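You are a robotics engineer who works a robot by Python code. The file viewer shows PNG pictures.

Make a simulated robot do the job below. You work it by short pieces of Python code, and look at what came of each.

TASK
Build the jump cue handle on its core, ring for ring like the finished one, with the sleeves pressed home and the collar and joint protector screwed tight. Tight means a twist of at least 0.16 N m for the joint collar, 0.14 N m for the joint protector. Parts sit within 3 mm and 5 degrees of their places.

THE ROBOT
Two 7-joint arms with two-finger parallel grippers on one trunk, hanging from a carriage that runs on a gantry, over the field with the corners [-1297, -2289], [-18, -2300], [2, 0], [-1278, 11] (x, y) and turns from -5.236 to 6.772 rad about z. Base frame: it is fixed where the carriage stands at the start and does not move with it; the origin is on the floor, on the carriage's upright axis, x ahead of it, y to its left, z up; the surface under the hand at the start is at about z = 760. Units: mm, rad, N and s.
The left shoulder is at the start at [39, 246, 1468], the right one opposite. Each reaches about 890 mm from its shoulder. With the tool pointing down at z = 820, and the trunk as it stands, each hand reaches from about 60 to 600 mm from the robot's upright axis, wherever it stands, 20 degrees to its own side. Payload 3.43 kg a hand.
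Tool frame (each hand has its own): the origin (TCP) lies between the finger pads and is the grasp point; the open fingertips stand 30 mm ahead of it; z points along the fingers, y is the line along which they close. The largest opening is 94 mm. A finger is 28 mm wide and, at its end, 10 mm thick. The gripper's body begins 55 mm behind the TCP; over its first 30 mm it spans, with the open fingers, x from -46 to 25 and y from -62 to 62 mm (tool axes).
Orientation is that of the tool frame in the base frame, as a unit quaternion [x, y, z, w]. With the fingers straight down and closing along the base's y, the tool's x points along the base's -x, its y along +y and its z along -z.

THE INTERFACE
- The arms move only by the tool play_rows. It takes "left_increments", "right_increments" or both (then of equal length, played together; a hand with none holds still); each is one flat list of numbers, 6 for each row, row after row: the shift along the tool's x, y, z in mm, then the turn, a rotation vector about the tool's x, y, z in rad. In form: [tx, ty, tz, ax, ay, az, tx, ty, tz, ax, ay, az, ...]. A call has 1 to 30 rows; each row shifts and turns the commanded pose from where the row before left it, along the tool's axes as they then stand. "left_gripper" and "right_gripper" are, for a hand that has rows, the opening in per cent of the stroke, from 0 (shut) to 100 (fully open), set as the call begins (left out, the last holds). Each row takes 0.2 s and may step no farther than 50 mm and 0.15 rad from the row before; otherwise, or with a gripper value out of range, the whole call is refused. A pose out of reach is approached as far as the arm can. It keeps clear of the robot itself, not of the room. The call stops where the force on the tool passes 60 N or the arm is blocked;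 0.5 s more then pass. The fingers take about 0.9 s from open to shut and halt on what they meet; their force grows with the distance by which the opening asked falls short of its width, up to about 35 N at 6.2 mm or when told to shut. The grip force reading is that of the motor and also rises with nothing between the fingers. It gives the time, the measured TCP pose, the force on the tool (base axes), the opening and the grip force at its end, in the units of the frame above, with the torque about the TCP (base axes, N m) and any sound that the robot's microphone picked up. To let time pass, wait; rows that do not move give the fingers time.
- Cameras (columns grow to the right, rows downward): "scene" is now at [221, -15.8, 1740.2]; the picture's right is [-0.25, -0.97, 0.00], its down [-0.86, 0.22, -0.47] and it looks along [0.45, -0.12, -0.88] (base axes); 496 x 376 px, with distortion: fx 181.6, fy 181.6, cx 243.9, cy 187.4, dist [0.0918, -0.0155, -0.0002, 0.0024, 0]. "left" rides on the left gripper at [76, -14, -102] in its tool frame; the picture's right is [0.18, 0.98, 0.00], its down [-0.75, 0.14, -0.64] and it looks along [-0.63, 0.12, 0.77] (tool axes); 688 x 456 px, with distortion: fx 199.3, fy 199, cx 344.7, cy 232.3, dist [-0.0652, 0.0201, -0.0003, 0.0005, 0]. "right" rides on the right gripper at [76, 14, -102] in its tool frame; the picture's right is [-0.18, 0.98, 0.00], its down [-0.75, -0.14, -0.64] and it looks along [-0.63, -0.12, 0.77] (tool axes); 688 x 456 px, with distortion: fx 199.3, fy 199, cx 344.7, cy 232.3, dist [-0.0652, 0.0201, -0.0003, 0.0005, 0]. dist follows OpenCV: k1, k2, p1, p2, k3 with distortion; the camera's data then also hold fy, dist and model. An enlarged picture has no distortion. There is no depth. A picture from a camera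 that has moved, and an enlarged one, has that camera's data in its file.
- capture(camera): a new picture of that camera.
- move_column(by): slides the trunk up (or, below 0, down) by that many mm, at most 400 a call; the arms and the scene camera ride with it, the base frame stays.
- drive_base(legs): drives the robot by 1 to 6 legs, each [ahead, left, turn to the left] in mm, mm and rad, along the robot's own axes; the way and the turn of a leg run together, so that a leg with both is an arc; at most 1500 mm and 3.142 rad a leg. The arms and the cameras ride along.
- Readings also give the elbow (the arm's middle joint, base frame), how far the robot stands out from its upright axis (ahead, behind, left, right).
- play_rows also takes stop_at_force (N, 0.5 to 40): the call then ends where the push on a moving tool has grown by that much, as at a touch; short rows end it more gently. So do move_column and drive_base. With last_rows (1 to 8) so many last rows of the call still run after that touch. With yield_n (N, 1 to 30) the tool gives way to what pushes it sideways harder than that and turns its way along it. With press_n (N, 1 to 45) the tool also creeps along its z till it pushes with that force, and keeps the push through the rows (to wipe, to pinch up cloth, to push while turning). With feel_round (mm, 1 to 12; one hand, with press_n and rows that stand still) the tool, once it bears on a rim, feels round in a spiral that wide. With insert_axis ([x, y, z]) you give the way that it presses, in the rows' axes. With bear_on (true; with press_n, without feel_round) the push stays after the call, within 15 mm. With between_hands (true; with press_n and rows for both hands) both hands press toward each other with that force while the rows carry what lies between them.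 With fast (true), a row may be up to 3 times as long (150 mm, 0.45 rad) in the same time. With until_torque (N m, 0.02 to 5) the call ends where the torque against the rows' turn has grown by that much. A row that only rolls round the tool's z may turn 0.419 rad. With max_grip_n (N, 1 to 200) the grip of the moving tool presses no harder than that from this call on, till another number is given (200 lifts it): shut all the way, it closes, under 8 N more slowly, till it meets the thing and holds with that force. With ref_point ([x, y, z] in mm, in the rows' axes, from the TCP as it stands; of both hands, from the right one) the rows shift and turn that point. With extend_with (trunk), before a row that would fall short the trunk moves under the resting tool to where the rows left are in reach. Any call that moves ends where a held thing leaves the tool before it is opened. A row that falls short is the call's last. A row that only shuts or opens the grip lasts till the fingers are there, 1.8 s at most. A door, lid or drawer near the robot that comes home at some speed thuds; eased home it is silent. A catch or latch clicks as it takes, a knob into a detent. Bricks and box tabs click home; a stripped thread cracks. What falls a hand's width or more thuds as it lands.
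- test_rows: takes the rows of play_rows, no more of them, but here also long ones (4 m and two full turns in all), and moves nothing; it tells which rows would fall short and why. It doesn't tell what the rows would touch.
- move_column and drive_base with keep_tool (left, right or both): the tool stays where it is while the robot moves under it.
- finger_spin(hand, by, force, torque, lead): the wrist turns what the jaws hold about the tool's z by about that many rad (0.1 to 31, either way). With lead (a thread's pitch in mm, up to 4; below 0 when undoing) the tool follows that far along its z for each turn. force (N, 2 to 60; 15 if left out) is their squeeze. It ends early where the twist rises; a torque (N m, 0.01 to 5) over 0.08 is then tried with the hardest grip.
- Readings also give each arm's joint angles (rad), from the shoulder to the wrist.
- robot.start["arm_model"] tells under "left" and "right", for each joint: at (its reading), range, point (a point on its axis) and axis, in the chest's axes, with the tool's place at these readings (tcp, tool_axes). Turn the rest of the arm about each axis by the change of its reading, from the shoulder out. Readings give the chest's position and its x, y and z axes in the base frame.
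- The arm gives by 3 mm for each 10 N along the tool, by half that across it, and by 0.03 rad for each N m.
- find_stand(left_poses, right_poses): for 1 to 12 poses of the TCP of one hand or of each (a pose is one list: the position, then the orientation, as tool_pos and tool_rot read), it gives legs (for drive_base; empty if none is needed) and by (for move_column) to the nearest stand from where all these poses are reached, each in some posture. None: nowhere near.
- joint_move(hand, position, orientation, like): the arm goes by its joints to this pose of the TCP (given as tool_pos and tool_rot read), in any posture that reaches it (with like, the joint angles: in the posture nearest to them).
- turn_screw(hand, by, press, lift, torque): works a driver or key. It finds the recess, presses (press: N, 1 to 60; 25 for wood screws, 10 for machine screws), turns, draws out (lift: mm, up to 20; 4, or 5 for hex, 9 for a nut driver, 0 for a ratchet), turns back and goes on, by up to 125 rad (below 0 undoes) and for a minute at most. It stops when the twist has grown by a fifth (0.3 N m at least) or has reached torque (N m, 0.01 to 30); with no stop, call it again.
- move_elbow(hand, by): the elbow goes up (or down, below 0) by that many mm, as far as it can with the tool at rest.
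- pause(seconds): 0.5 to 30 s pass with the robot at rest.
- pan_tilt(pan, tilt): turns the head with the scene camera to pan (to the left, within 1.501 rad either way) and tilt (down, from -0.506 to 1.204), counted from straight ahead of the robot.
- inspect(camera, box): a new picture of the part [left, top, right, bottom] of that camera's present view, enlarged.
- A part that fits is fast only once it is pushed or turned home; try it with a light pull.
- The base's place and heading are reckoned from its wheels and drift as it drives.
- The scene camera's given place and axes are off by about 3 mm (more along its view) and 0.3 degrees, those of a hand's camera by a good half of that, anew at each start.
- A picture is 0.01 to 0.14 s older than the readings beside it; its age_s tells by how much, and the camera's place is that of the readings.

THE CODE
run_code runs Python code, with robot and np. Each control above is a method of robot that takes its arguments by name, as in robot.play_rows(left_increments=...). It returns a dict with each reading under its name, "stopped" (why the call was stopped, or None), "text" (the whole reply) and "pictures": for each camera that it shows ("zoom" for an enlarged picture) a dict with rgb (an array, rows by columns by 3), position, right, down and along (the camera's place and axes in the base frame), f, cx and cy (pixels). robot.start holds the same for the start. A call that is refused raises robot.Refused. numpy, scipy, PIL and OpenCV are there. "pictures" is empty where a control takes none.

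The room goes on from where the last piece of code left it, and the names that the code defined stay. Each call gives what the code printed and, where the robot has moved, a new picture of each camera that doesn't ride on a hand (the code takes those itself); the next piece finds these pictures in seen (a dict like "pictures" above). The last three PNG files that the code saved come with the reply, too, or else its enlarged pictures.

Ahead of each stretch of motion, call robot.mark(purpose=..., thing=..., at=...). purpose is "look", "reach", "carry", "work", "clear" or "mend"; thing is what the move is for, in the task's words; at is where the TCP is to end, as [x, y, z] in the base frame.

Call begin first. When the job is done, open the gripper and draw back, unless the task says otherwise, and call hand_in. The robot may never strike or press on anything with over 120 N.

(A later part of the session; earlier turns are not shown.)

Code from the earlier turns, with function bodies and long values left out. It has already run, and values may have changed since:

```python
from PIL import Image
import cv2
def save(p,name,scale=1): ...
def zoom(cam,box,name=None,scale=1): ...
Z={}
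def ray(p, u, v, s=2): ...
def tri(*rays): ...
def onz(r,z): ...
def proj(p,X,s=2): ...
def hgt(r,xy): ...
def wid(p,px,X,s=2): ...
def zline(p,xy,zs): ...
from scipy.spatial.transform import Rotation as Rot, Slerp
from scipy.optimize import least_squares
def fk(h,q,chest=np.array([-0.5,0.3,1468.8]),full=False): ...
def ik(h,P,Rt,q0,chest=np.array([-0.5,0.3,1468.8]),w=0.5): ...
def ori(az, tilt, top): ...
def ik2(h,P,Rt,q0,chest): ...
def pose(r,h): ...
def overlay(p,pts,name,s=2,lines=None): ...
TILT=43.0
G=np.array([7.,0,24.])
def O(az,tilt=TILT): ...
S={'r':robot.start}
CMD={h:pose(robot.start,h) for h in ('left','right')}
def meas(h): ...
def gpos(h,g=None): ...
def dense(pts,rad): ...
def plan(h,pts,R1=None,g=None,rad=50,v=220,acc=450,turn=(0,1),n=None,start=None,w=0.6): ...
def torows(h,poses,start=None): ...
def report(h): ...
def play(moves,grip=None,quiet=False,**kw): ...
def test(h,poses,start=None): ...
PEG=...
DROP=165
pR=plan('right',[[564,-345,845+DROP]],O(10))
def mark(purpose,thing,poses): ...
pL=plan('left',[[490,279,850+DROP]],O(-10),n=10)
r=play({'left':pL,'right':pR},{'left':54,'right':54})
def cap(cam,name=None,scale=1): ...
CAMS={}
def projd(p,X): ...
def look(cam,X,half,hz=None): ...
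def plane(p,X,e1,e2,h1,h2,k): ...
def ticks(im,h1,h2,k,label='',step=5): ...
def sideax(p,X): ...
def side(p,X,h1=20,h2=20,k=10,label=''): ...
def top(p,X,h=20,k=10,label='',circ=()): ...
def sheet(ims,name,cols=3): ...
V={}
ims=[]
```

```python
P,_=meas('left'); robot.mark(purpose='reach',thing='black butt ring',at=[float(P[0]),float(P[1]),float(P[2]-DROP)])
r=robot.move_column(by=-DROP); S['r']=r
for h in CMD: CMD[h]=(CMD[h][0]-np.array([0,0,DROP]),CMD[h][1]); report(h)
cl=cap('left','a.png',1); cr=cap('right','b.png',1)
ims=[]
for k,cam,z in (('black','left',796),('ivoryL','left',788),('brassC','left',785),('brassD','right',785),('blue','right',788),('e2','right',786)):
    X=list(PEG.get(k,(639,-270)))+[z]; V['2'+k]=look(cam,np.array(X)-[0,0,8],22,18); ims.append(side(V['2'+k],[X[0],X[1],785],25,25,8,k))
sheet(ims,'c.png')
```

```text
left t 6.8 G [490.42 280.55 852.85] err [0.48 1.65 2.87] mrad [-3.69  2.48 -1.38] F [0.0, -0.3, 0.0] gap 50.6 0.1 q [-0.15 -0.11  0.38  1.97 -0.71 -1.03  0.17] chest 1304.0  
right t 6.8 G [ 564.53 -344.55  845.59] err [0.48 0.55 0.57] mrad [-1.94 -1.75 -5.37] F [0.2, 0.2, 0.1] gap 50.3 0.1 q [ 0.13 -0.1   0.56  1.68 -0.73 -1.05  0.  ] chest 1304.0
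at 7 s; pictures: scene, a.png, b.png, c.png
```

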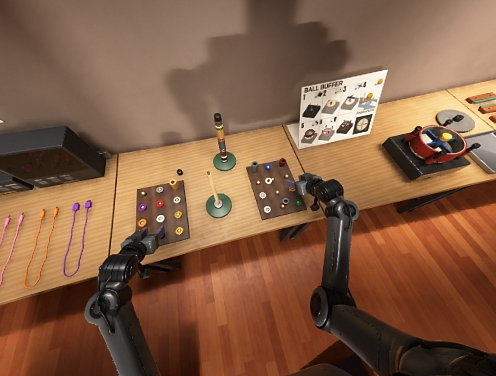

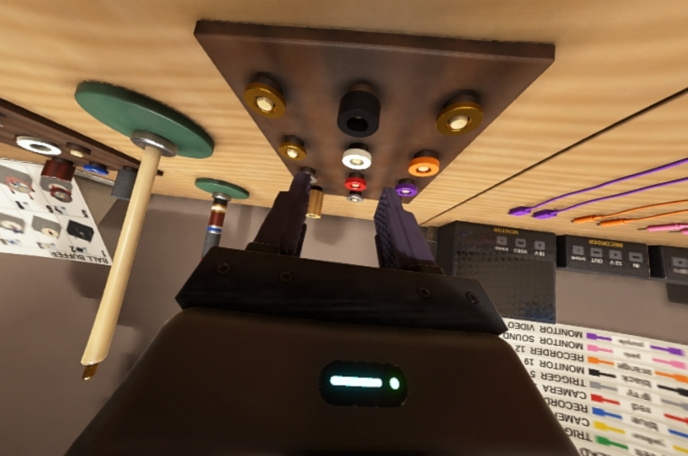

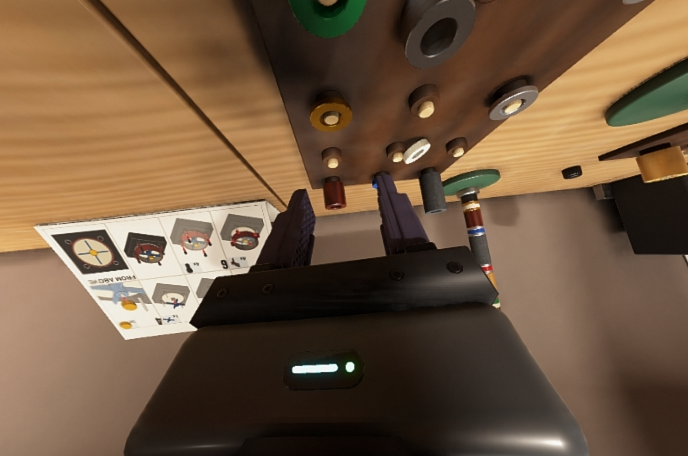

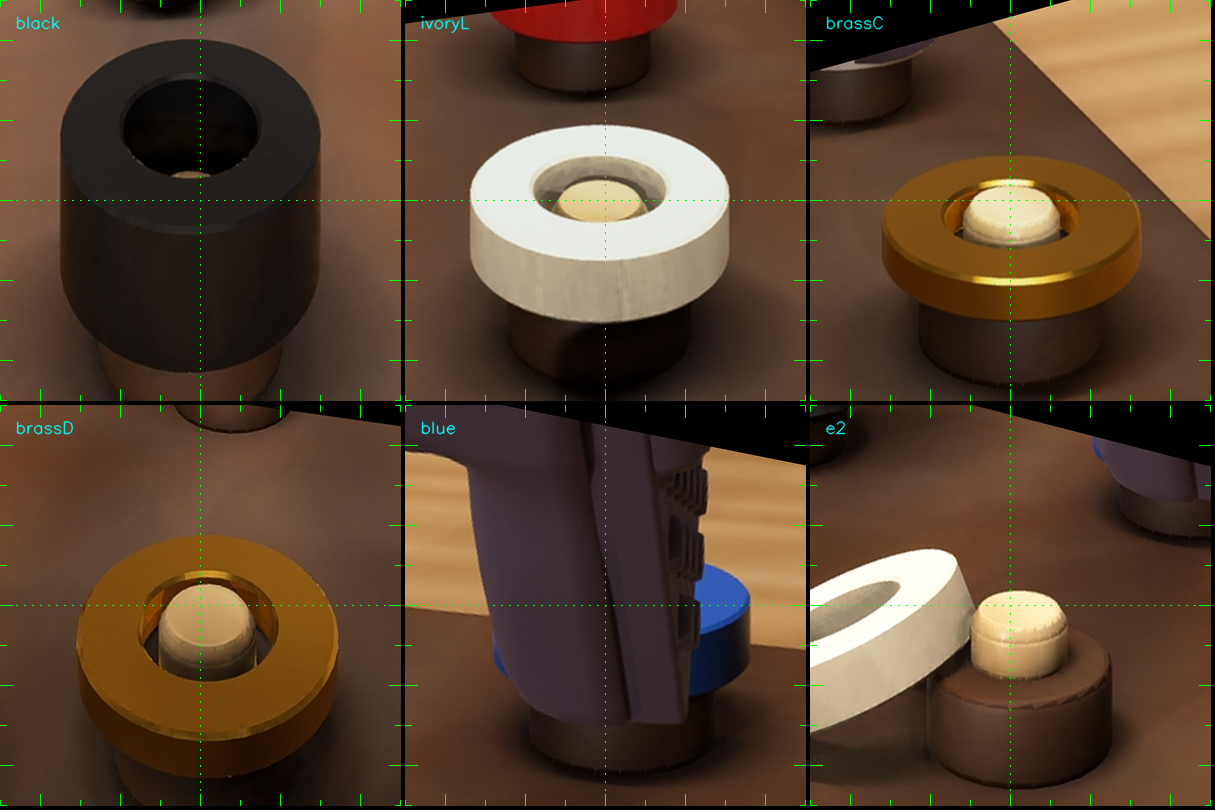

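```python
from scipy.ndimage import map_coordinates, gaussian_filter1d
from scipy.spatial import ConvexHull
TH=np.linspace(0,2*np.pi,96,endpoint=False)
def revolve(C,prof,tilt=(0,0)):
    Rm=Rot.from_rotvec([tilt[0],tilt[1],0]).as_matrix()
    return np.concatenate([np.column_stack([r*np.cos(TH),r*np.sin(TH),np.full(len(TH),z)]) for r,z in prof])@Rm.T+np.array(C,float)
def ringprof(h,r=16,c=0.5): return [(r-c,0),(r,c),(r,h-c),(r-c,h)]
def hullpts(u,N=160):
    hp=u[ConvexHull(u).vertices]; hp=np.vstack([hp,hp[:1]]); d=np.diff(hp,axis=0); l=np.linalg.norm(d,axis=1); s=np.r_[0,np.cumsum(l)]
    ss=(np.arange(N)+0.5)*s[-1]/N; i=np.searchsorted(s,ss)-1
    return hp[i]+d[i]*((ss-s[i])/l[i])[:,None], np.column_stack([d[i,1],-d[i,0]])/l[i][:,None]
def edges(p,pts,nrm,rng,prior=True):
    im=np.sqrt(p['rgb'].astype(float)+8); t=np.arange(-rng-2,rng+2.01,0.25)
    tang=np.column_stack([-nrm[:,1],nrm[:,0]]); prof=0
    for o in (-1,0,1):
        Q=pts[:,None,:]+t[None,:,None]*nrm[:,None,:]+o*tang[:,None,:]
        prof=prof+np.stack([map_coordinates(im[...,c],[Q[...,1],Q[...,0]],order=1,mode='nearest') for c in range(3)],-1)/3
    g=np.linalg.norm(gaussian_filter1d(prof,3,axis=1,order=1),axis=2)*4
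    gw=g*(np.exp(-0.5*(t/(0.8*rng))**2) if prior else 1); gw[:,np.abs(t)>rng]=0
    i=gw.argmax(1); k=np.arange(len(i))
    for _ in range(4): i=np.clip(i+np.where(g[k,np.minimum(i+1,len(t)-1)]>g[k,i],1,np.where(g[k,np.maximum(i-1,0)]>g[k,i],-1,0)),1,len(t)-2)
    a,b,c=g[k,i-1],g[k,i],g[k,i+1]; dt=np.clip(0.5*(a-c)/(a-2*b+c-1e-9),-1,1)*0.25
    e=pts+(t[i]+dt)[:,None]*nrm; H,W=im.shape[:2]
    ok=(e[:,0]>2)&(e[:,0]<W-3)&(e[:,1]>2)&(e[:,1]<H-3)&(b>0.06)
    return e,ok
def fit(ps,model,x0,mask=None,rngs=(2.5,1.5,0.8,0.5),sig=None):
    # model(x) -> list of 3D point clouds (each convex outline); mask(p,j,pts,nrm,x) -> keep
    x=np.array(x0,float); x0=x.copy()
    for rg in rngs:
        obs=[]
        for p in ps:
            for j,M in enumerate(model(x)):
                sc=p['f']/((M.mean(0)-p['position'])@p['along']); pts,n=hullpts(proj(p,M,1))
                e,ok=edges(p,pts,n,max(2,rg*sc))
                if mask: ok&=mask(p,j,pts,n,x)
                obs.append((p,j,e[ok],n[ok],sc))
        def res(x):
            Ms=model(x); rr=np.concatenate([((n@proj(p,Ms[j],1).T).max(1)-(n*e).sum(1))/sc for p,j,e,n,sc in obs])
            return rr if sig is None else np.r_[rr,0.1*(x-x0)/np.array(sig)]
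        s=least_squares(res,x,loss='cauchy',f_scale=max(0.08,rg/6),x_scale='jac',diff_step=None); x=s.x
    return x,float(np.median(np.abs(s.fun))),obs
def showfit(p,Ms,obs=None,size=400):
    us=[proj(p,M,1) for M in Ms]; a=np.vstack(us); c=(a.min(0)+a.max(0))/2; w=(a.max(0)-a.min(0)).max()*1.3; k=size/w
    A=np.array([[k,0,size/2-k*c[0]],[0,k,size/2-k*c[1]]])
    if p.get('cam') in('left','right'): A=np.array([[-k,0,size/2+k*c[0]],[0,-k,size/2+k*c[1]]])
    im=cv2.warpAffine(p['rgb'].astype(np.uint8),A,(size,size),flags=cv2.INTER_CUBIC)
    for u in us:
        for q in hullpts(u,70)[0]: cv2.circle(im,tuple(np.round(A@np.r_[q,1]).astype(int).tolist()),1,(0,255,0),-1)
    for pp,j,e,n,sc in (obs or []):
        if pp is p:
            for q in e:
                w_=np.round(A@np.r_[q,1]).astype(int)
                if 0<=w_[0]<size and 0<=w_[1]<size: im[w_[1],w_[0]]=(255,0,255)
    return im
ims=[]
for k,h,keys in (('ivoryL',8,['1ivoryL','2ivoryL']),('brassC',5,['1brassC','2brassC'])):
    md=lambda x:[revolve(x[:3],ringprof(x[4],x[3]))]
    x,e,ob=fit([V[q] for q in keys],md,list(np.array(PEG[k])+[0.5,1])+[778.5,16,h]); print(k,x,e)
    ims+=[showfit(V[q],md(x),ob) for q in keys]
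for k,h,key,o in (('black',16,'2black',[0,1]),('brassD',5,'2brassD',[0,-1])):
    md=lambda x:[revolve(x[:3],ringprof(x[3],16))]
    x,e,ob=fit([V[key]],md,list(np.array(PEG[k])+o)+[778,h]); print(k,x,e); ims.append(showfit(V[key],md(x),ob))
sheet(ims,'a.png')
```

```text
ivoryL [566.86 280.86 777.98  16.26   8.04] 0.03515778959539938
brassC [565.56 204.29 778.11  15.56   5.38] 0.17505477279146825
black [488.84 280.34 779.68  16.  ] 0.013615749743318147
brassD [ 562.34 -345.97  779.2     4.95] 0.020590892821483877
at 7 s; pictures: a.png
```

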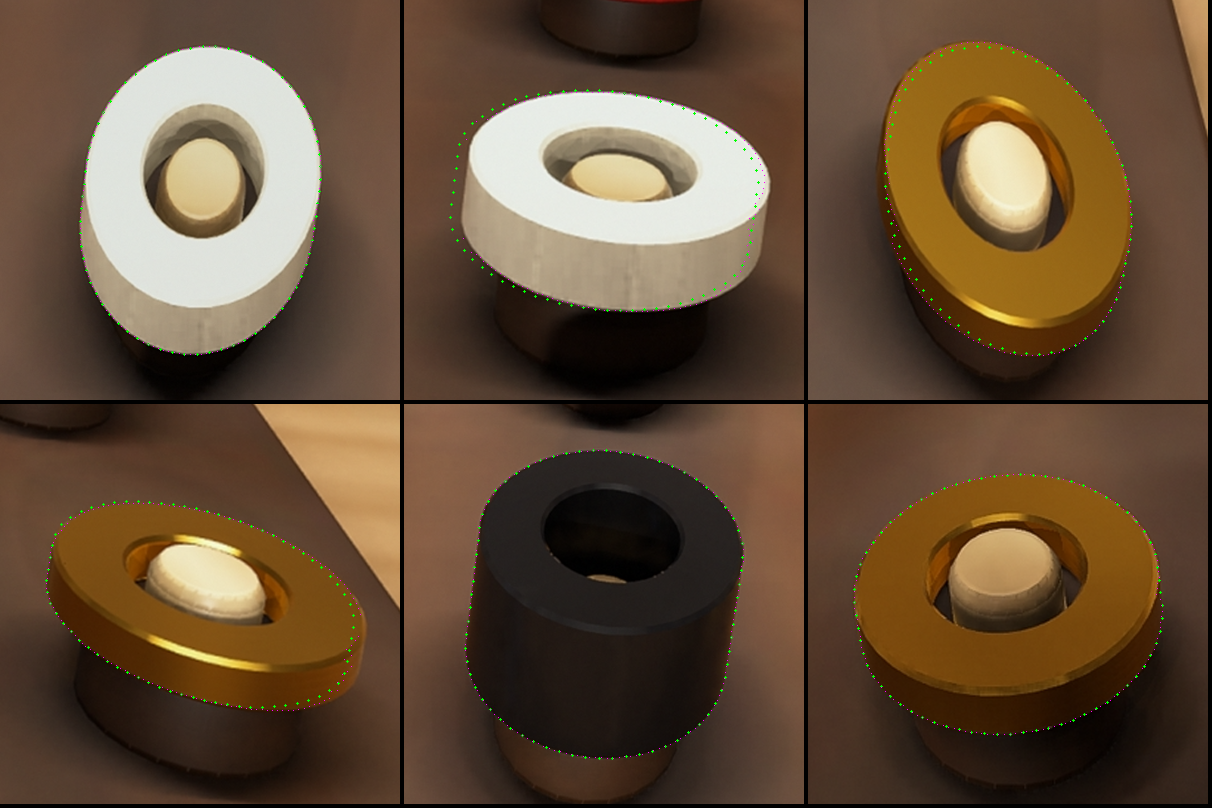

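```python
def fuse(h,a=0.5):
    P,Rt=meas(h); Pc,Rc=CMD[h]
    CMD[h]=(Pc+a*(P-Pc),Rot.from_rotvec(a*Rot.from_matrix(Rt@Rc.T).as_rotvec()).as_matrix()@Rc)
def totool(h,X,ps=None):
    P,Rt=ps or meas(h); return Rt.T@(np.array(X,float)-P)
def tocmd(h,X,ps=None):
    Pc,Rc=CMD[h]; return Pc+Rc@totool(h,X,ps)
for h in CMD: fuse(h,0.7)
tgt=tocmd('left',[488.84,280.34,779.68+10],V['2black']['pose'])
p=plan('left',[tgt],O(-10),v=120,acc=250); mark('reach','black butt ring',p); play({'left':p})
def fitring(h,C,hh,half=24,mask=None,r=16,tilt=False,sig=None,rngs=(2.5,1.5,0.8,0.5)):
    z=look(h,np.array(C)+[0,0,hh/2],half,hh/2+8)
    md=(lambda x:[revolve(x[:3],ringprof(hh,r),x[3:5])]) if tilt else (lambda x:[revolve(x[:3],ringprof(hh,r))])
    x,e,ob=fit([z],md,list(C)+([0,0] if tilt else []),mask=mask,sig=sig,rngs=rngs)
    return x,e,showfit(z,md(x),ob),z
x,e,im,z=fitring('left',gpos('left')-[0,0,10],16); print(x,e,totool('left',x+[0,0,10]))
z2=look('left',gpos('left'),45,25); Image.fromarray(z2['rgb'][::-1,::-1].astype(np.uint8)).resize((1032,678)).save('b.png'); sheet([im],'a.png')
```

```text
left t 8.3 G [487.93 279.11 789.24] err [-0.78 -1.    0.45] mrad [4.18 2.53 6.13] F [-0.4, 0.2, 0.6] gap 50.6 0.1 q [-0.2  -0.07  0.29  1.83 -0.48 -0.87  0.02] chest 1303.9  
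   | ["left joints allow a turn about the tool's z of: [4.189, -0.349]"]
[488.   280.53 779.75] 0.051984807348496864 [ 6.78  1.42 23.51]
at 8 s; pictures: scene, b.png, a.png
```

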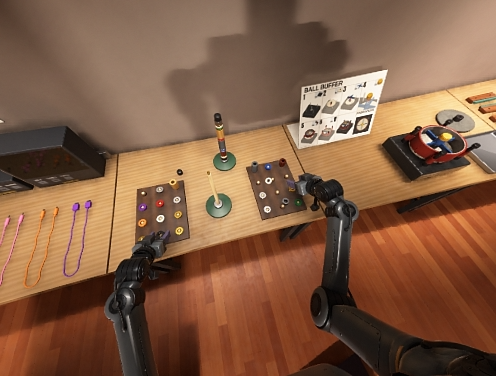

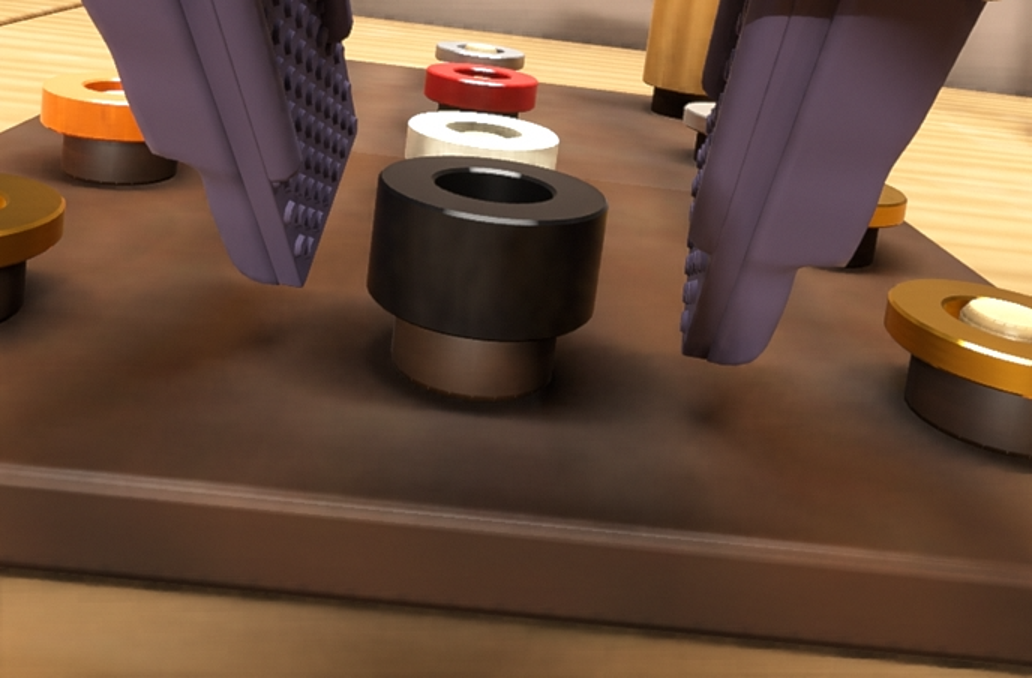

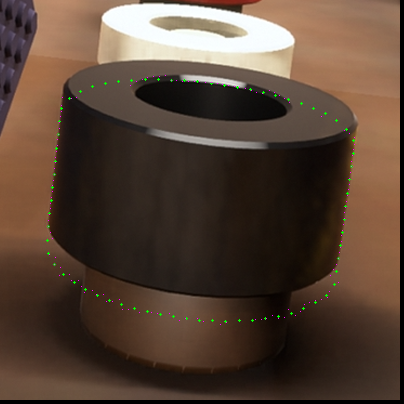

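```python
x,e,im,z=fitring('left',[488,280.5,782],16); print(x,e,totool('left',x+[0,0,10])); V['3black']=z
ims=[im]
for k,hh,C in (('ivoryL',8,[565,280,781]),('brassB',5,[489,355,781]),('brassA',5,[489,205,781]),('orange',8,[565,355,781]),('red',8,[640,280,781])):
    x,e,im,z=fitring('left',C,hh); print(k,x,e); ims.append(im); V['3'+k]=z
sheet(ims,'a.png')
for key in ('1ivoryL','2ivoryL'):
    md=lambda x:[revolve(x[:3],ringprof(8,16))]
    print(key,fit([V[key]],md,[565,280,780])[:2],V[key]['position'])
for key in ('2black','3black'):
    p=V[key]; P,Rt=p['pose']; print(key,Rt.T@(p['position']-P),1000*Rt.T@p['along'],1000*Rt.T@p['right'],p['age_s'])
print(S['r']['text'])
```

```text
[488.02 280.53 782.13] 0.024755587802138275 [ 5.15  1.43 21.78]
ivoryL [562.22 280.09 782.18] 0.0330290600004535
brassB [488.5  355.96 782.36] 0.04148885759681932
brassA [487.5  205.08 781.85] 0.05127068344670302
orange [556.02 352.3  784.54] 0.11529568193299031
red [639.16 279.44 781.63] 0.03803485608391946
1ivoryL (array([563.7 , 281.  , 782.17]), 0.015159837169842939) [ 353.7  289.9 1063.3]
2ivoryL (array([563.56, 279.79, 779.75]), 0.036006953383597246) [353.3 289.5 896.4]
2black [  77.45  -15.36 -100.82] [-631.02  115.8   767.09] [182.92 983.18   2.03] 0.016
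3black [  76.96  -14.25 -104.23] [-631.44  116.73  766.55] [182.74 983.18   0.72] 0.019
time: 8.3
left_tool_pos: [476.9, 280.9, 811.6]
left_tool_rot: [0.079, 0.928, -0.029, 0.364]
left_force: [-0.4, 0.2, 0.6]
left_torque: [0.01, 0.0, 0.0]
left_finger_gap: 50.6
left_grasp_force: 0.1
left_joint angles: [-0.201, -0.065, 0.291, 1.827, -0.483, -0.866, 0.023]
left_elbow: [-1.7, 233.4, 963.3]
right_tool_pos: [553.4, -345.6, 867.0]
right_tool_rot: [-0.079, 0.927, 0.03, 0.366]
right_force: [0.5, -0.5, -0.1]
right_torque: [-0.03, 0.01, 0.0]
right_finger_gap: 50.3
right_grasp_force: 0.0
right_joint angles: [0.131, -0.098, 0.56, 1.682, -0.73, -1.049, -0.002]
right_elbow: [106.9, -227.7, 973.6]
left joints allow a turn about the tool's z of: [4.189, -0.349]
trunk travel left (down, up): [-616.0, 165.0]
robot x, y, heading: [-4.7, -2.0, 0.002]
stands out: [590.0, 94.0, 361.0, 428.0]
chest position: [-1.5, 0.0, 1303.9]
chest axes: [[1.0, 0.0, 0.0], [0.0, 1.0, 0.0], [0.0, 0.0, 1.0]]
head pan, tilt: [-0.25, 1.084]
at 8 s; pictures: a.png
```

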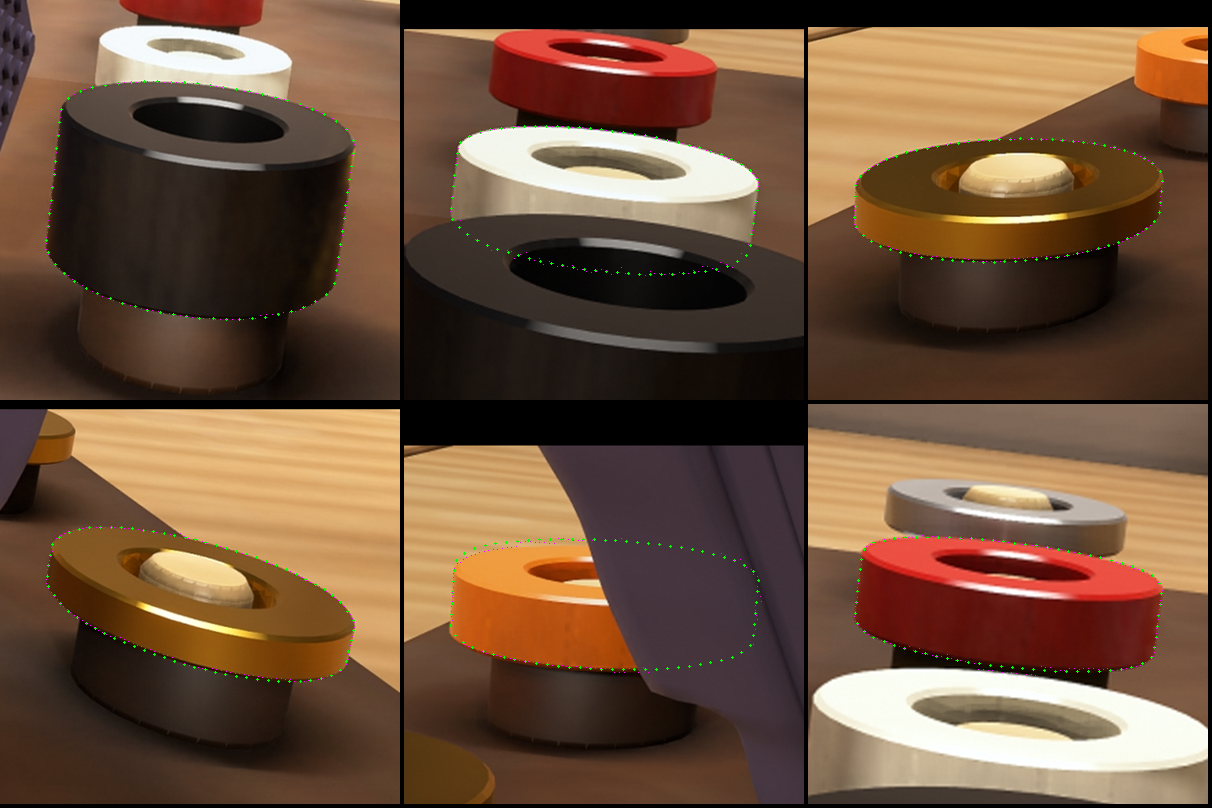

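```python
for i in range(3):
    r=robot.capture(camera='left'); p=r['pictures']['left']; print([k for k in r.keys()],repr(r['text'])[:300]); print(p['position'],p['along'].tolist(),p['age_s'])
for key in ('1ivoryL','2black','3black','3red','1blue','2brassD'):
    p=V[key]; P,Rt=p['pose']; print(key,p['position'],Rt.T@(p['position']-P),1000*Rt.T@p['along'],1000*Rt.T@p['right'],p['age_s'])
for h,p in (('left',Z['ltL']),('right',Z['rtR'])):
    P,Rt=pose(robot.start,h); print(h,Rt.T@(p['position']-P),1000*Rt.T@p['along'],1000*Rt.T@p['right'])
r=robot.pause(seconds=0.5); print(r['text'])
p=cap('left'); print(p['position'],p['along'].tolist())
```

```text
['stopped', 'text', 'taken', 'pictures'] 'taken'
[349.  288.1 835.7] [0.9899, -0.0494, -0.1327] 0.019
['stopped', 'text', 'taken', 'pictures'] 'taken'
[349.  288.1 835.7] [0.9899, -0.0494, -0.1327] 0.019
['stopped', 'text', 'taken', 'pictures'] 'taken'
[349.  288.1 835.7] [0.9899, -0.0494, -0.1327] 0.019
1ivoryL [ 353.7  289.9 1063.3] [  75.21  -14.8  -101.75] [-631.67  117.64  766.21] [183.59 982.98   0.49] 0.044
2black [353.3 289.5 896.4] [  77.45  -15.36 -100.82] [-631.02  115.8   767.09] [182.92 983.18   2.03] 0.016
3black [349.  288.1 835.7] [  76.96  -14.25 -104.23] [-631.44  116.73  766.55] [182.74 983.18   0.72] 0.019
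3red [349.  288.1 835.7] [  76.96  -14.25 -104.23] [-631.44  116.73  766.55] [182.74 983.18   0.72] 0.019
1blue [ 426.6 -353.4 1055.7] [  75.64   14.54 -103.64] [-629.37 -116.86  768.33] [-184.07  982.92   -1.35] 0.033
2brassD [ 426.6 -353.3  889.8] [  77.16   14.5  -102.18] [-629.53 -117.92  767.98] [-184.1   982.92   -0.03] 0.039
left [  75.59  -14.3  -103.35] [-628.96  118.1   768.36] [183.5  983.    -0.97]
right [  76.3    15.7  -101.85] [-633.13 -118.5   765.04] [-184.7   982.8    -0.57]
time: 8.8
left_tool_pos: [476.9, 281.0, 811.5]
left_tool_rot: [0.079, 0.928, -0.029, 0.364]
left_force: [0.0, 0.1, -0.5]
left_mean force: [0.31, -0.14, -0.13]
left_torque: [0.0, 0.04, 0.01]
left_finger_gap: 50.6
left_grasp_force: 0.0
left_joint angles: [-0.201, -0.065, 0.291, 1.827, -0.485, -0.866, 0.023]
left_elbow: [2.2, 232.8, 968.6]
right_tool_pos: [553.4, -345.6, 867.0]
right_tool_rot: [-0.079, 0.927, 0.03, 0.366]
right_force: [0.5, 0.3, -0.3]
right_mean force: [0.17, -0.15, 0.27]
right_torque: [-0.03, 0.0, 0.0]
right_finger_gap: 50.3
right_grasp_force: 0.1
right_joint angles: [0.131, -0.098, 0.56, 1.682, -0.73, -1.049, -0.002]
right_elbow: [106.9, -227.7, 973.6]
trunk travel left (down, up): [-616.0, 165.0]
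robot x, y, heading: [-4.7, -2.0, 0.002]
stands out: [590.0, 94.0, 361.0, 428.0]
chest position: [-1.5, 0.0, 1303.9]
chest axes: [[1.0, 0.0, 0.0], [0.0, 1.0, 0.0], [0.0, 0.0, 1.0]]
head pan, tilt: [-0.25, 1.084]
[349.  288.1 835.7] [0.9899, -0.0493, -0.133]
at 9 s; pictures: scene
```

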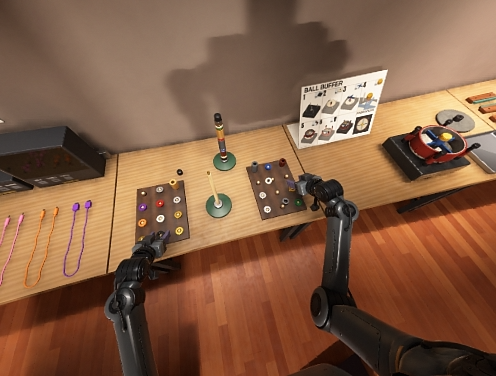

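```python
def camT(sg):
    a=np.array([-0.6308,-0.1174*sg,0.7671]); a/=np.linalg.norm(a); r_=np.array([-0.1837*sg,0.983,0.0]); r_-=a*(a@r_); r_/=np.linalg.norm(r_)
    return dict(position=np.array([76.2,14.4*sg,-102.3]),along=a,right=r_,down=np.cross(a,r_))
CT={'left':camT(-1),'right':camT(1)}
def retie(z,ps=None):
    h=z['cam']
    if h=='scene': return z
    z.setdefault('given',{k:z[k] for k in('position','along','right','down')})
    P,Rt=ps or z['pose']; z['position']=P+Rt@CT[h]['position']
    for k in('along','right','down'): z[k]=Rt@CT[h][k]
    return z
_look=look
def look(cam,X,half,hz=None): return retie(_look(cam,X,half,hz))
for k in V: retie(V[k])
for key,hh,C in (('1ivoryL',8,[564,280,781.5]),('2ivoryL',8,[564,280,781.5]),('2black',16,[488.8,280.5,781.5]),('3black',16,[488.8,280.5,781.5]),('2brassD',5,[562,-346,780.5]),('1blue',8,[714,-271,781])):
    md=lambda x:[revolve(x[:3],ringprof(hh,16))]
    x,e,_=fit([V[key]],md,C); print(key,x,e,totool(V[key]['cam'],x+[0,0,hh/2],V[key]['pose']))
S['r']=r
def hold(h,n=1): return [CMD[h]]*n
r=play({'left':hold('left')},{'left':0})
x,e,im,z=fitring('left',[488.5,279.5,781.3],16); print(x,e,totool('left',x+[0,0,10]))
z2=look('left',gpos('left'),35,20); Image.fromarray(z2['rgb'][::-1,::-1].astype(np.uint8)).resize((1032,678)).save('b.png'); sheet([im],'a.png')
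```

```text
1ivoryL [562.4  281.62 781.58] 0.016971886072827676 [112.62  14.88 242.45]
2ivoryL [563.66 281.17 781.62] 0.03930444255629422 [ -0.02  13.71 122.22]
2black [488.92 281.61 781.57] 0.014013590030864956 [51.29  1.04 69.23]
3black [489.85 280.15 781.08] 0.028393817104153306 [ 5.85  1.35 25.28]
2brassD [ 563.2  -345.9   780.06] 0.020631281252020447 [51.17 -0.97 68.99]
1blue [ 714.22 -272.76  780.05] 0.017315660826546432 [ 44.05  46.92 297.57]
left t 10.2 G [487.93 279.11 789.34] err [-0.78 -1.    0.55] mrad [4.18 2.53 6.13] F [-0.9, -0.7, -0.7] gap 30.3 35.1 q [-0.2  -0.07  0.29  1.83 -0.48 -0.87  0.02] chest 1303.9  
   | ["left joints allow a turn about the tool's z of: [4.189, -0.349]"]
[489.88 278.37 781.  ] 0.08043811197942308 [ 4.37 -0.39 24.16]
at 10 s; pictures: scene, b.png, a.png
```

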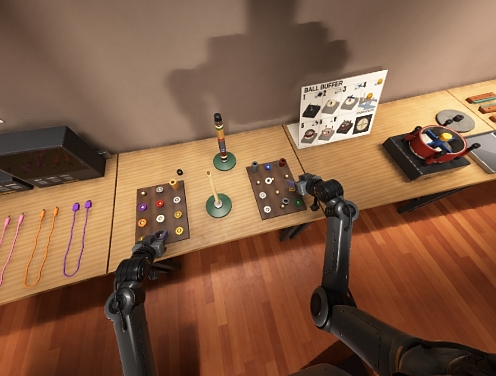

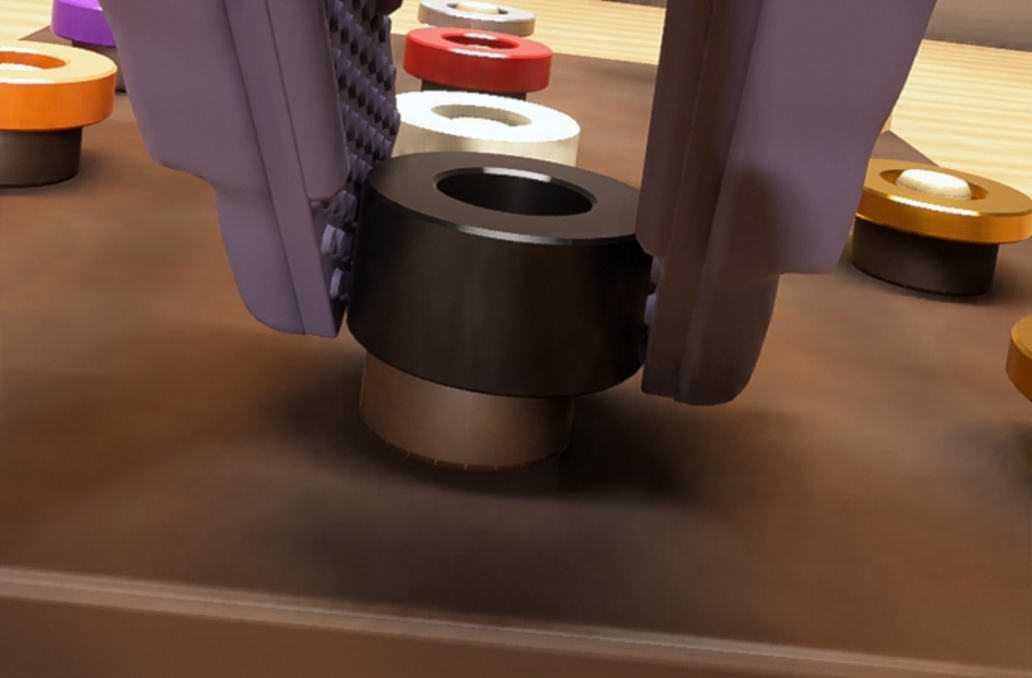

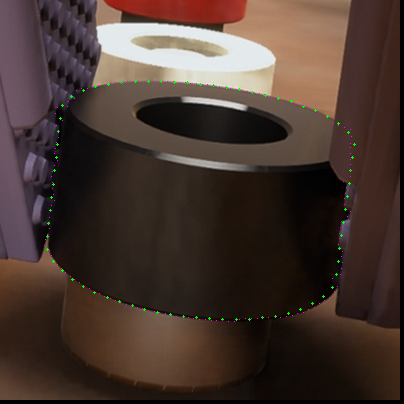

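```python
def sidemask(p,j,pts,n,x):
    a=proj(p,np.array([[x[0],x[1],p['zc']],[x[0],x[1],p['zc']+1]]),1); d=a[1]-a[0]; d/=np.linalg.norm(d); return np.abs(n@d)<0.2
def fitaxis(z,xy,z0,z1,r=8.0,rngs=(2.5,1.2,0.6,0.4)):
    z['zc']=(z0+z1)/2
    md=lambda x:[revolve([x[0],x[1],0],[(r,z0),(r,z1)])]
    x,e,ob=fit([z],md,xy,mask=sidemask,rngs=rngs); return x,e,showfit(z,md(x),ob)
ims=[]
x,e,im=fitaxis(V['L1top'],[570,19],1025,1043); print('L1top',x,e); ims.append(im)
x,e,im=fitaxis(V['L1foot'],[570,19],800,820); print('L1foot',x,e); ims.append(im)
for zc in (815,900,1020):
    z=look('left',[570,19,zc],14,25); x,e,im=fitaxis(z,[570,19],zc-18,zc+18); print(zc,x,e); ims.append(im)
x,e,im=fitaxis(V['S1top'],[570,19],1000,1040); print('S1top',x,e); ims.append(im)
sheet(ims,'a.png')
V['S3top']=look('scene',[570,19,1053],18)
sheet([side(V['L1top'],[570,19,1050],label='L top'),top(V['S3top'],[570,19,1064],20,10,'S pin',(4,))],'b.png')
```

```text
L1top [569.41  19.96] 0.009582028376527387
L1foot [568.49  20.63] 0.015797874840505252
815 [570.14  19.19] 0.014076274042485345
900 [570.83  18.49] 0.013018588600966323
1020 [570.91  18.54] 0.01015569300208556
S1top [571.57  18.85] 0.04979058370631271
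at 10 s; pictures: a.png, b.png
```

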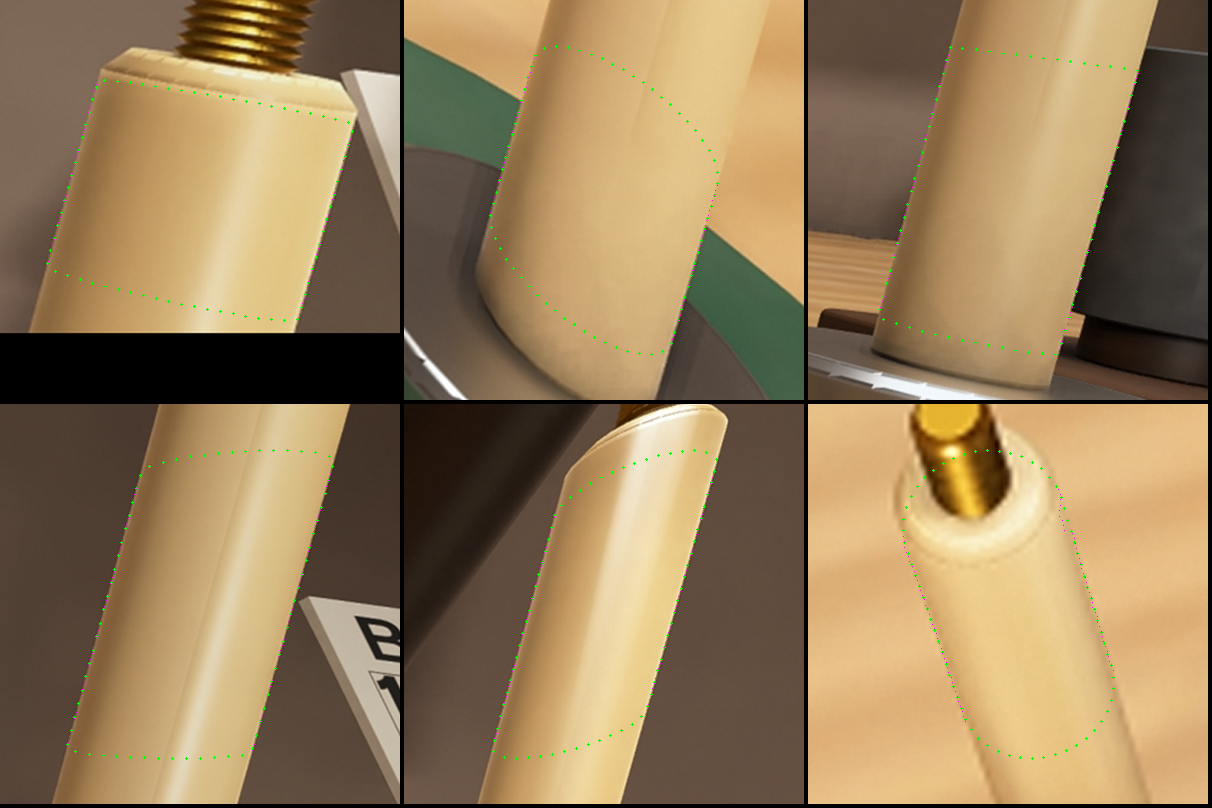

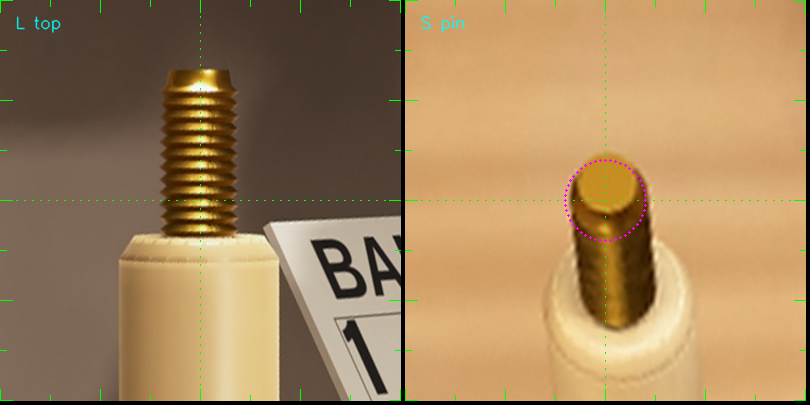

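```python
CORE={'left':np.array([570.3,19.2]),'right':np.array([570.3,19.2])}
fuse('left')
gB=totool('left',x*0+[489.88,278.37,781.0]) if False else totool('left',[489.88,278.37,781.0])   # ring's bottom centre in the tool
def carry(h,gB,az,zend=1054,via=None,lift=45):
    P,Rt=CMD[h]; b=P+Rt@gB; c=CORE[h]; u=(b[:2]-c)/np.linalg.norm(b[:2]-c)
    pts=[b+[0,0,lift+40]]+(via or [])+[np.r_[c+u*100,1085],np.r_[c,1095],np.r_[c,zend]]
    return plan(h,pts,O(az),g=gB,rad=[60]+[60]*len(via or [])+[70,22],v=230,acc=330,turn=(0.08,0.8))
p=carry('left',gB,-20); print(len(p),test('left',p))
print(np.array([q[0]+q[1]@gB for q in p]))
```

```text
14 every row is in reach
[[ 490.3   278.77  788.93]
 [ 490.32  278.72  809.77]
 [ 491.44  275.08  843.11]
 [ 495.8   260.91  884.57]
 [ 503.26  236.71  921.96]
 [ 511.48  210.06  957.59]
 [ 519.69  183.41  993.22]
 [ 527.9   156.76 1028.85]
 [ 537.05  127.1  1061.64]
 [ 548.46   90.05 1084.51]
 [ 561.24   48.58 1091.93]
 [ 569.85   20.65 1082.85]
 [ 570.3    19.2  1062.19]
 [ 570.3    19.2  1054.  ]]
at 10 s; pictures: scene
```

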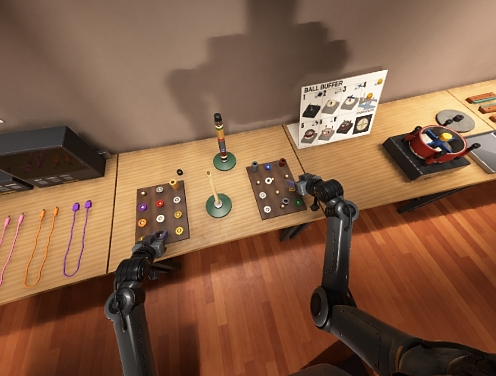

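```python
p=carry('left',gB,-20,1069); mark('carry','black butt ring',p); play({'left':p})
P,Rt=meas('left'); b=P+Rt@gB
x,e,im,z=fitring('left',b,16,tilt=True,sig=[1,1,1,.05,.05]); print('ring',x[:3],x[3:]*1000,e,totool('left',x[:3]),gB); ims=[im]
for zc in (1022,960,900):
    z=look('left',[570,19,zc],14,25); xx,e,im=fitaxis(z,[570,19],zc-18,zc+18); print(zc,xx,e); ims.append(im)
sheet(ims,'a.png',4)
cap('left','b.png'); zs=look('scene',b,60,40); save(zs,'c.png',2)
```

```text
left t 16.2 G [ 567.07   19.53 1075.88] err [-1.43 -0.76 -1.46] mrad [-0.4  -0.27 -1.14] F [-0.5, -0.9, -0.2] gap 30.3 34.8 q [ 1.51  0.48 -1.49  1.88 -1.2  -0.66  2.47] chest 1305.1  
   | ["left joints allow a turn about the tool's z of: [5.934, -0.698]"]
ring [ 567.48   18.43 1068.03] [ 5.15 12.48] 0.06176192756740533 [11.8  -0.89 30.26] [11.17 -0.43 31.5 ]
1022 [568.21  20.52] 0.03690988169149543
960 [568.32  20.68] 0.031644959635151584
900 [568.37  20.88] 0.022753462353646496
at 16 s; pictures: scene, a.png, b.png, c.png
```

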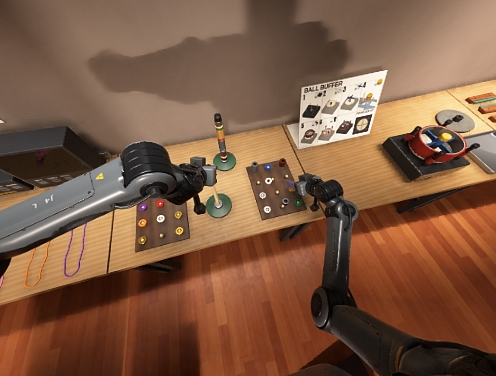

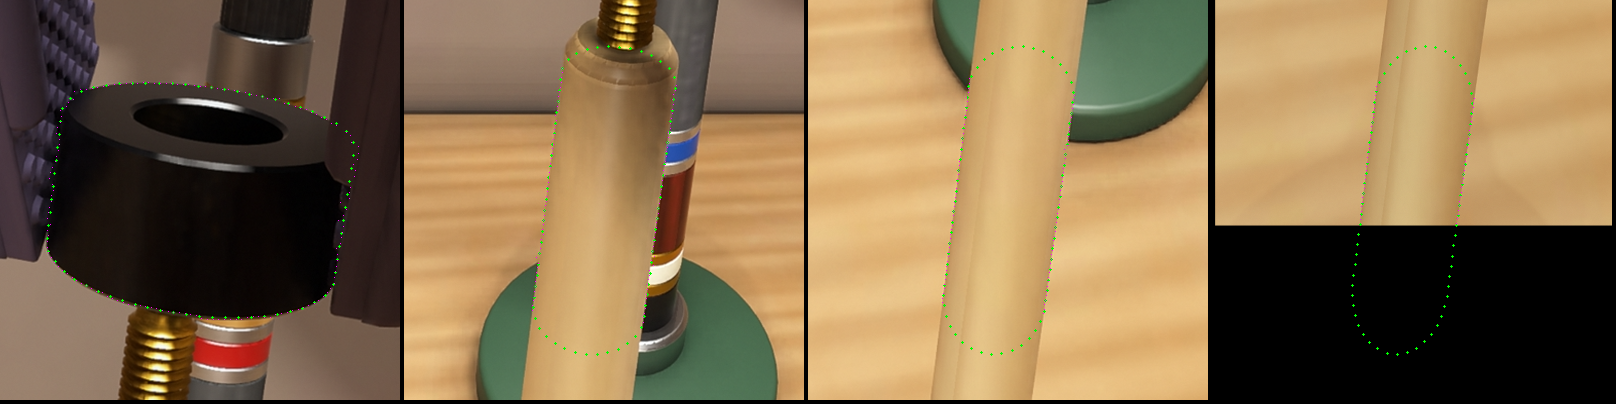

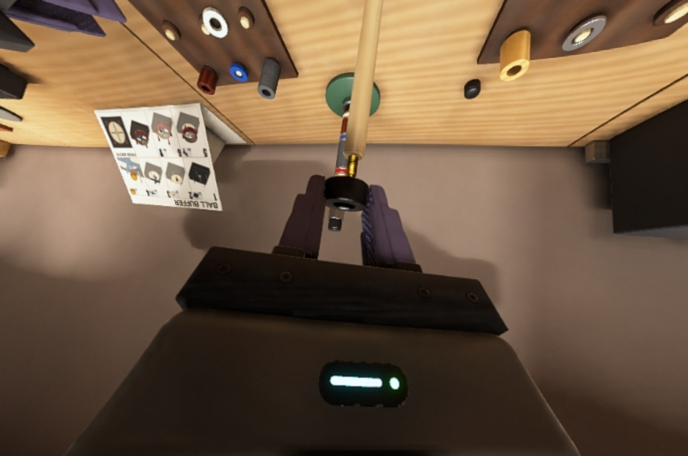

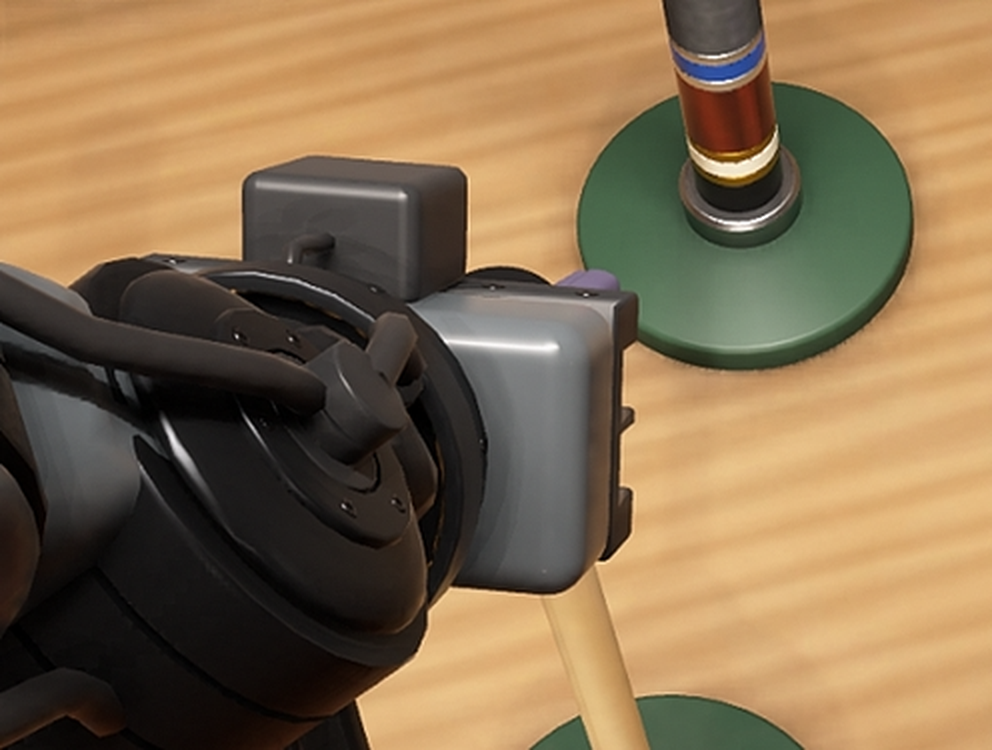

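```python
P,Rt=meas('left'); b=P+Rt@gB; c=np.array([568.25,20.55]); print(b,c-b[:2])
fuse('left')
p=plan('left',[tocmd('left',np.r_[c,1062]),tocmd('left',np.r_[c,1026])],O(-20),g=gB,rad=3,v=25,acc=200)
print(len(p)); mark('carry','black butt ring',p); play({'left':p},stop_at_force=5)
P,Rt=meas('left'); b=P+Rt@gB; print(b,S['r']['left_torque'])
x,e,im,z=fitring('left',b,16); print('ring',x[:3],e,totool('left',x[:3]),gB); ims=[im]
for zc in (1000,940):
    z=look('left',[570,19,zc],14,25); xx,e,im=fitaxis(z,c,zc-18,zc+18); print(zc,xx,e); ims.append(im)
sheet(ims,'a.png',4)
```

```text
[ 568.87   18.41 1067.55] [-0.62  2.14]
9
left t 18.5 G [ 568.29   22.18 1034.38] err [ 1.11  0.09 -0.68] mrad [ 0.71 -0.46  1.42] F [2.4, -1.7, 0.8] gap 30.3 34.8 q [ 1.43  0.49 -1.53  1.87 -1.09 -0.73  2.37] chest 1305.1  
   | ["left joints allow a turn about the tool's z of: [5.934, -0.873]"]
[ 570.09   21.08 1026.05] [-0.03, -0.04, 0.01]
ring [ 569.08   20.95 1026.4 ] 0.07754700528895454 [11.59 -0.89 30.63] [11.17 -0.43 31.5 ]
1000 [569.01  21.02] 0.04173609301618572
940 [568.96  21.3 ] 0.040743314717589255
at 18 s; pictures: scene, a.png
```

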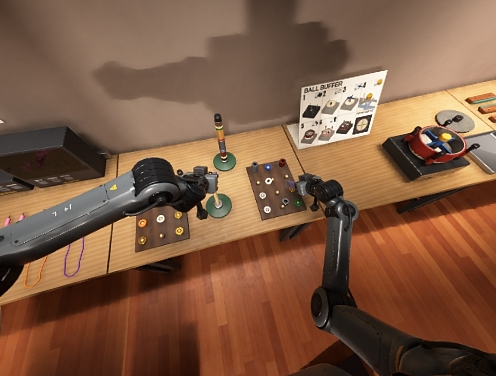

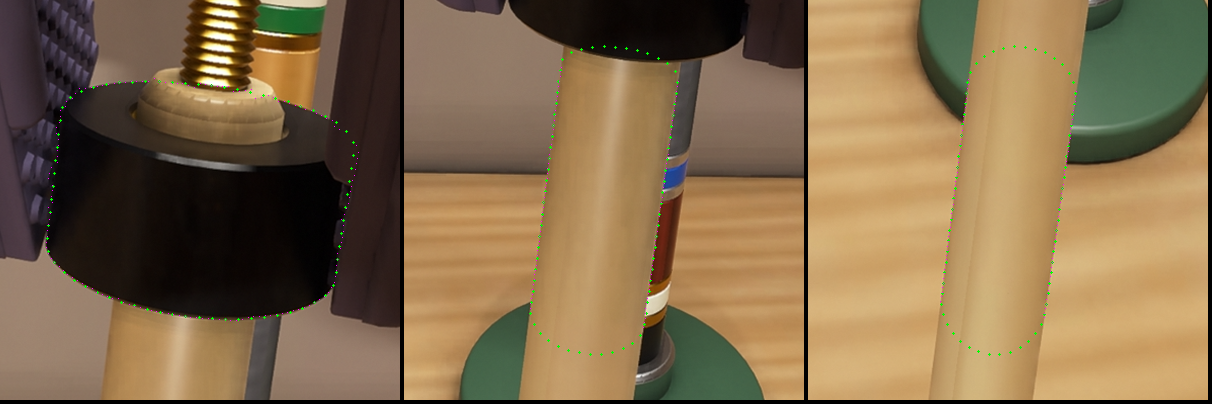

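```python
fuse('left')
p=plan('left',[[570.4,20.2,1000],[570.3,19.6,803]],O(-20),g=gB,rad=10,v=90,acc=150)
print(len(p)); mark('carry','black butt ring',p); play({'left':p})
P,Rt=meas('left'); b=P+Rt@gB; print(b,S['r']['left_torque'])
x,e,im,z=fitring('left',b,16); print('ring',x[:3],e,totool('left',x[:3]),gB); ims=[im]
z=look('left',[570,19,835],14,20); xx,e,im=fitaxis(z,b[:2],825,845); print(xx,e); ims.append(im)
z=look('left',[570,19,795],30,25); ims.append(side(z,[570,19.5,795],25,25,8))
sheet(ims,'a.png',4)
```

```text
16
left t 22.0 G [569.57  21.23 811.58] err [1.07 0.54 0.24] mrad [-0.4  -0.27 -1.14] F [1.0, 1.2, 0.4] gap 30.3 34.9 q [ 1.16  0.41 -1.9   1.53 -0.3  -0.75  1.89] chest 1303.9  
   | ["left joints allow a turn about the tool's z of: [5.585, -3.142]"]
[571.37  20.11 803.25] [0.01, -0.02, 0.02]
ring [570.42  19.99 803.52] 0.056487753291204895 [11.6  -0.88 30.73] [11.17 -0.43 31.5 ]
[571.24  20.03] 0.029868076093417184
at 22 s; pictures: scene, a.png
```

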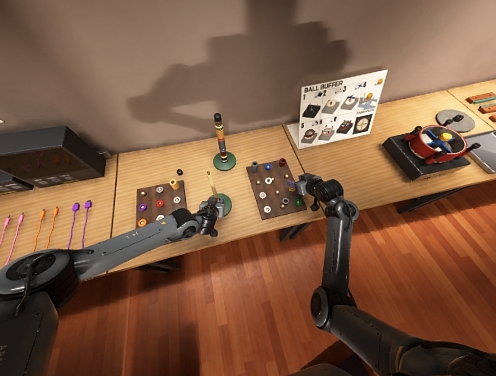

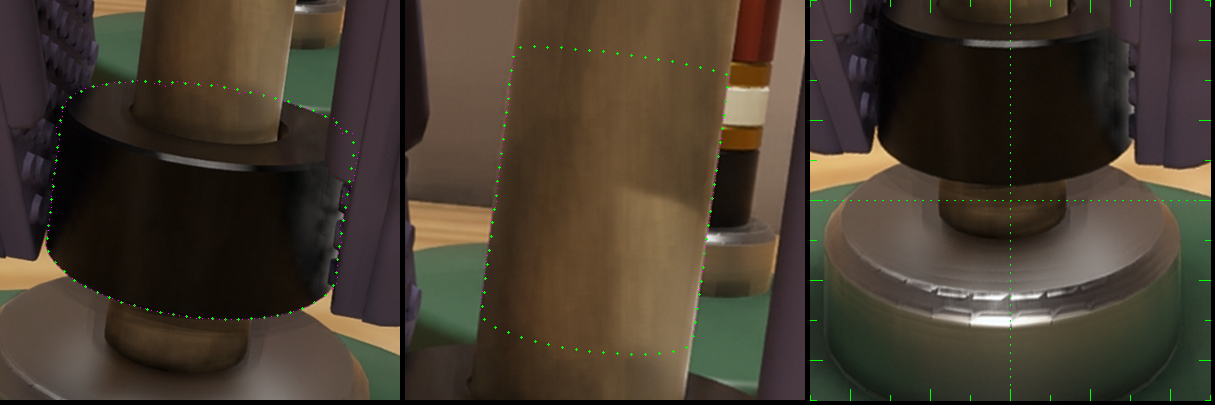

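```python
fuse('left')
P,Rt=CMD['left']; b=P+Rt@gB
p=plan('left',[b+[0,0,-9.5]],g=gB,v=25,acc=200); mark('carry','black butt ring',p); play({'left':p},stop_at_force=5)
def release(h,thing,op=54):
    mark('clear',thing,[CMD[h]]); return play({h:hold(h)},{h:op},quiet=True)
def away(h,to,az,tilt=TILT,back=55,up=35,via=None,v=230):
    P,Rt=CMD[h]; g=P+Rt@G; d=Rt[:,2].copy(); d[2]=0; d/=np.linalg.norm(d)
    pts=[g-d*(back+15)+[0,0,up]]+(via or [])+[to]
    L_=sum(np.linalg.norm(np.array(a)-np.array(b_)) for a,b_ in zip([g]+pts[:-1],pts))
    return plan(h,pts,O(az,tilt),rad=[30]+[50]*len(via or []),v=v,acc=400,turn=(min(0.5,60/L_),1))
release('left','black butt ring')
p=away('left',[558,283,835],-18); mark('reach','ivory ring',p); play({'left':p})
cap('left','a.png'); save(look('scene',[570,19,800],60,40),'b.png',2)
```

```text
left t 22.9 G [569.28  20.88 802.67] err [ 0.23 -0.13  0.72] mrad [ 1.63 -0.46  0.15] F [-1.0, 3.0, 2.2] gap 30.3 35.1 q [ 1.17  0.39 -1.93  1.51 -0.28 -0.75  1.9 ] chest 1302.2  
   | ["left joints allow a turn about the tool's z of: [5.585, -3.142]"]
left t 26.2 G [556.94 282.69 835.15] err [-1.   -0.28  0.17] mrad [ 0.12  1.87 -3.25] F [-0.4, 0.3, -0.4] gap 50.2 0.1 q [ 1.31  1.01 -2.09  1.75 -0.08 -0.43  1.66] chest 1305.2  
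   | ["left joints allow a turn about the tool's z of: [4.887, -1.571]"]
at 26 s; pictures: scene, a.png, b.png
```

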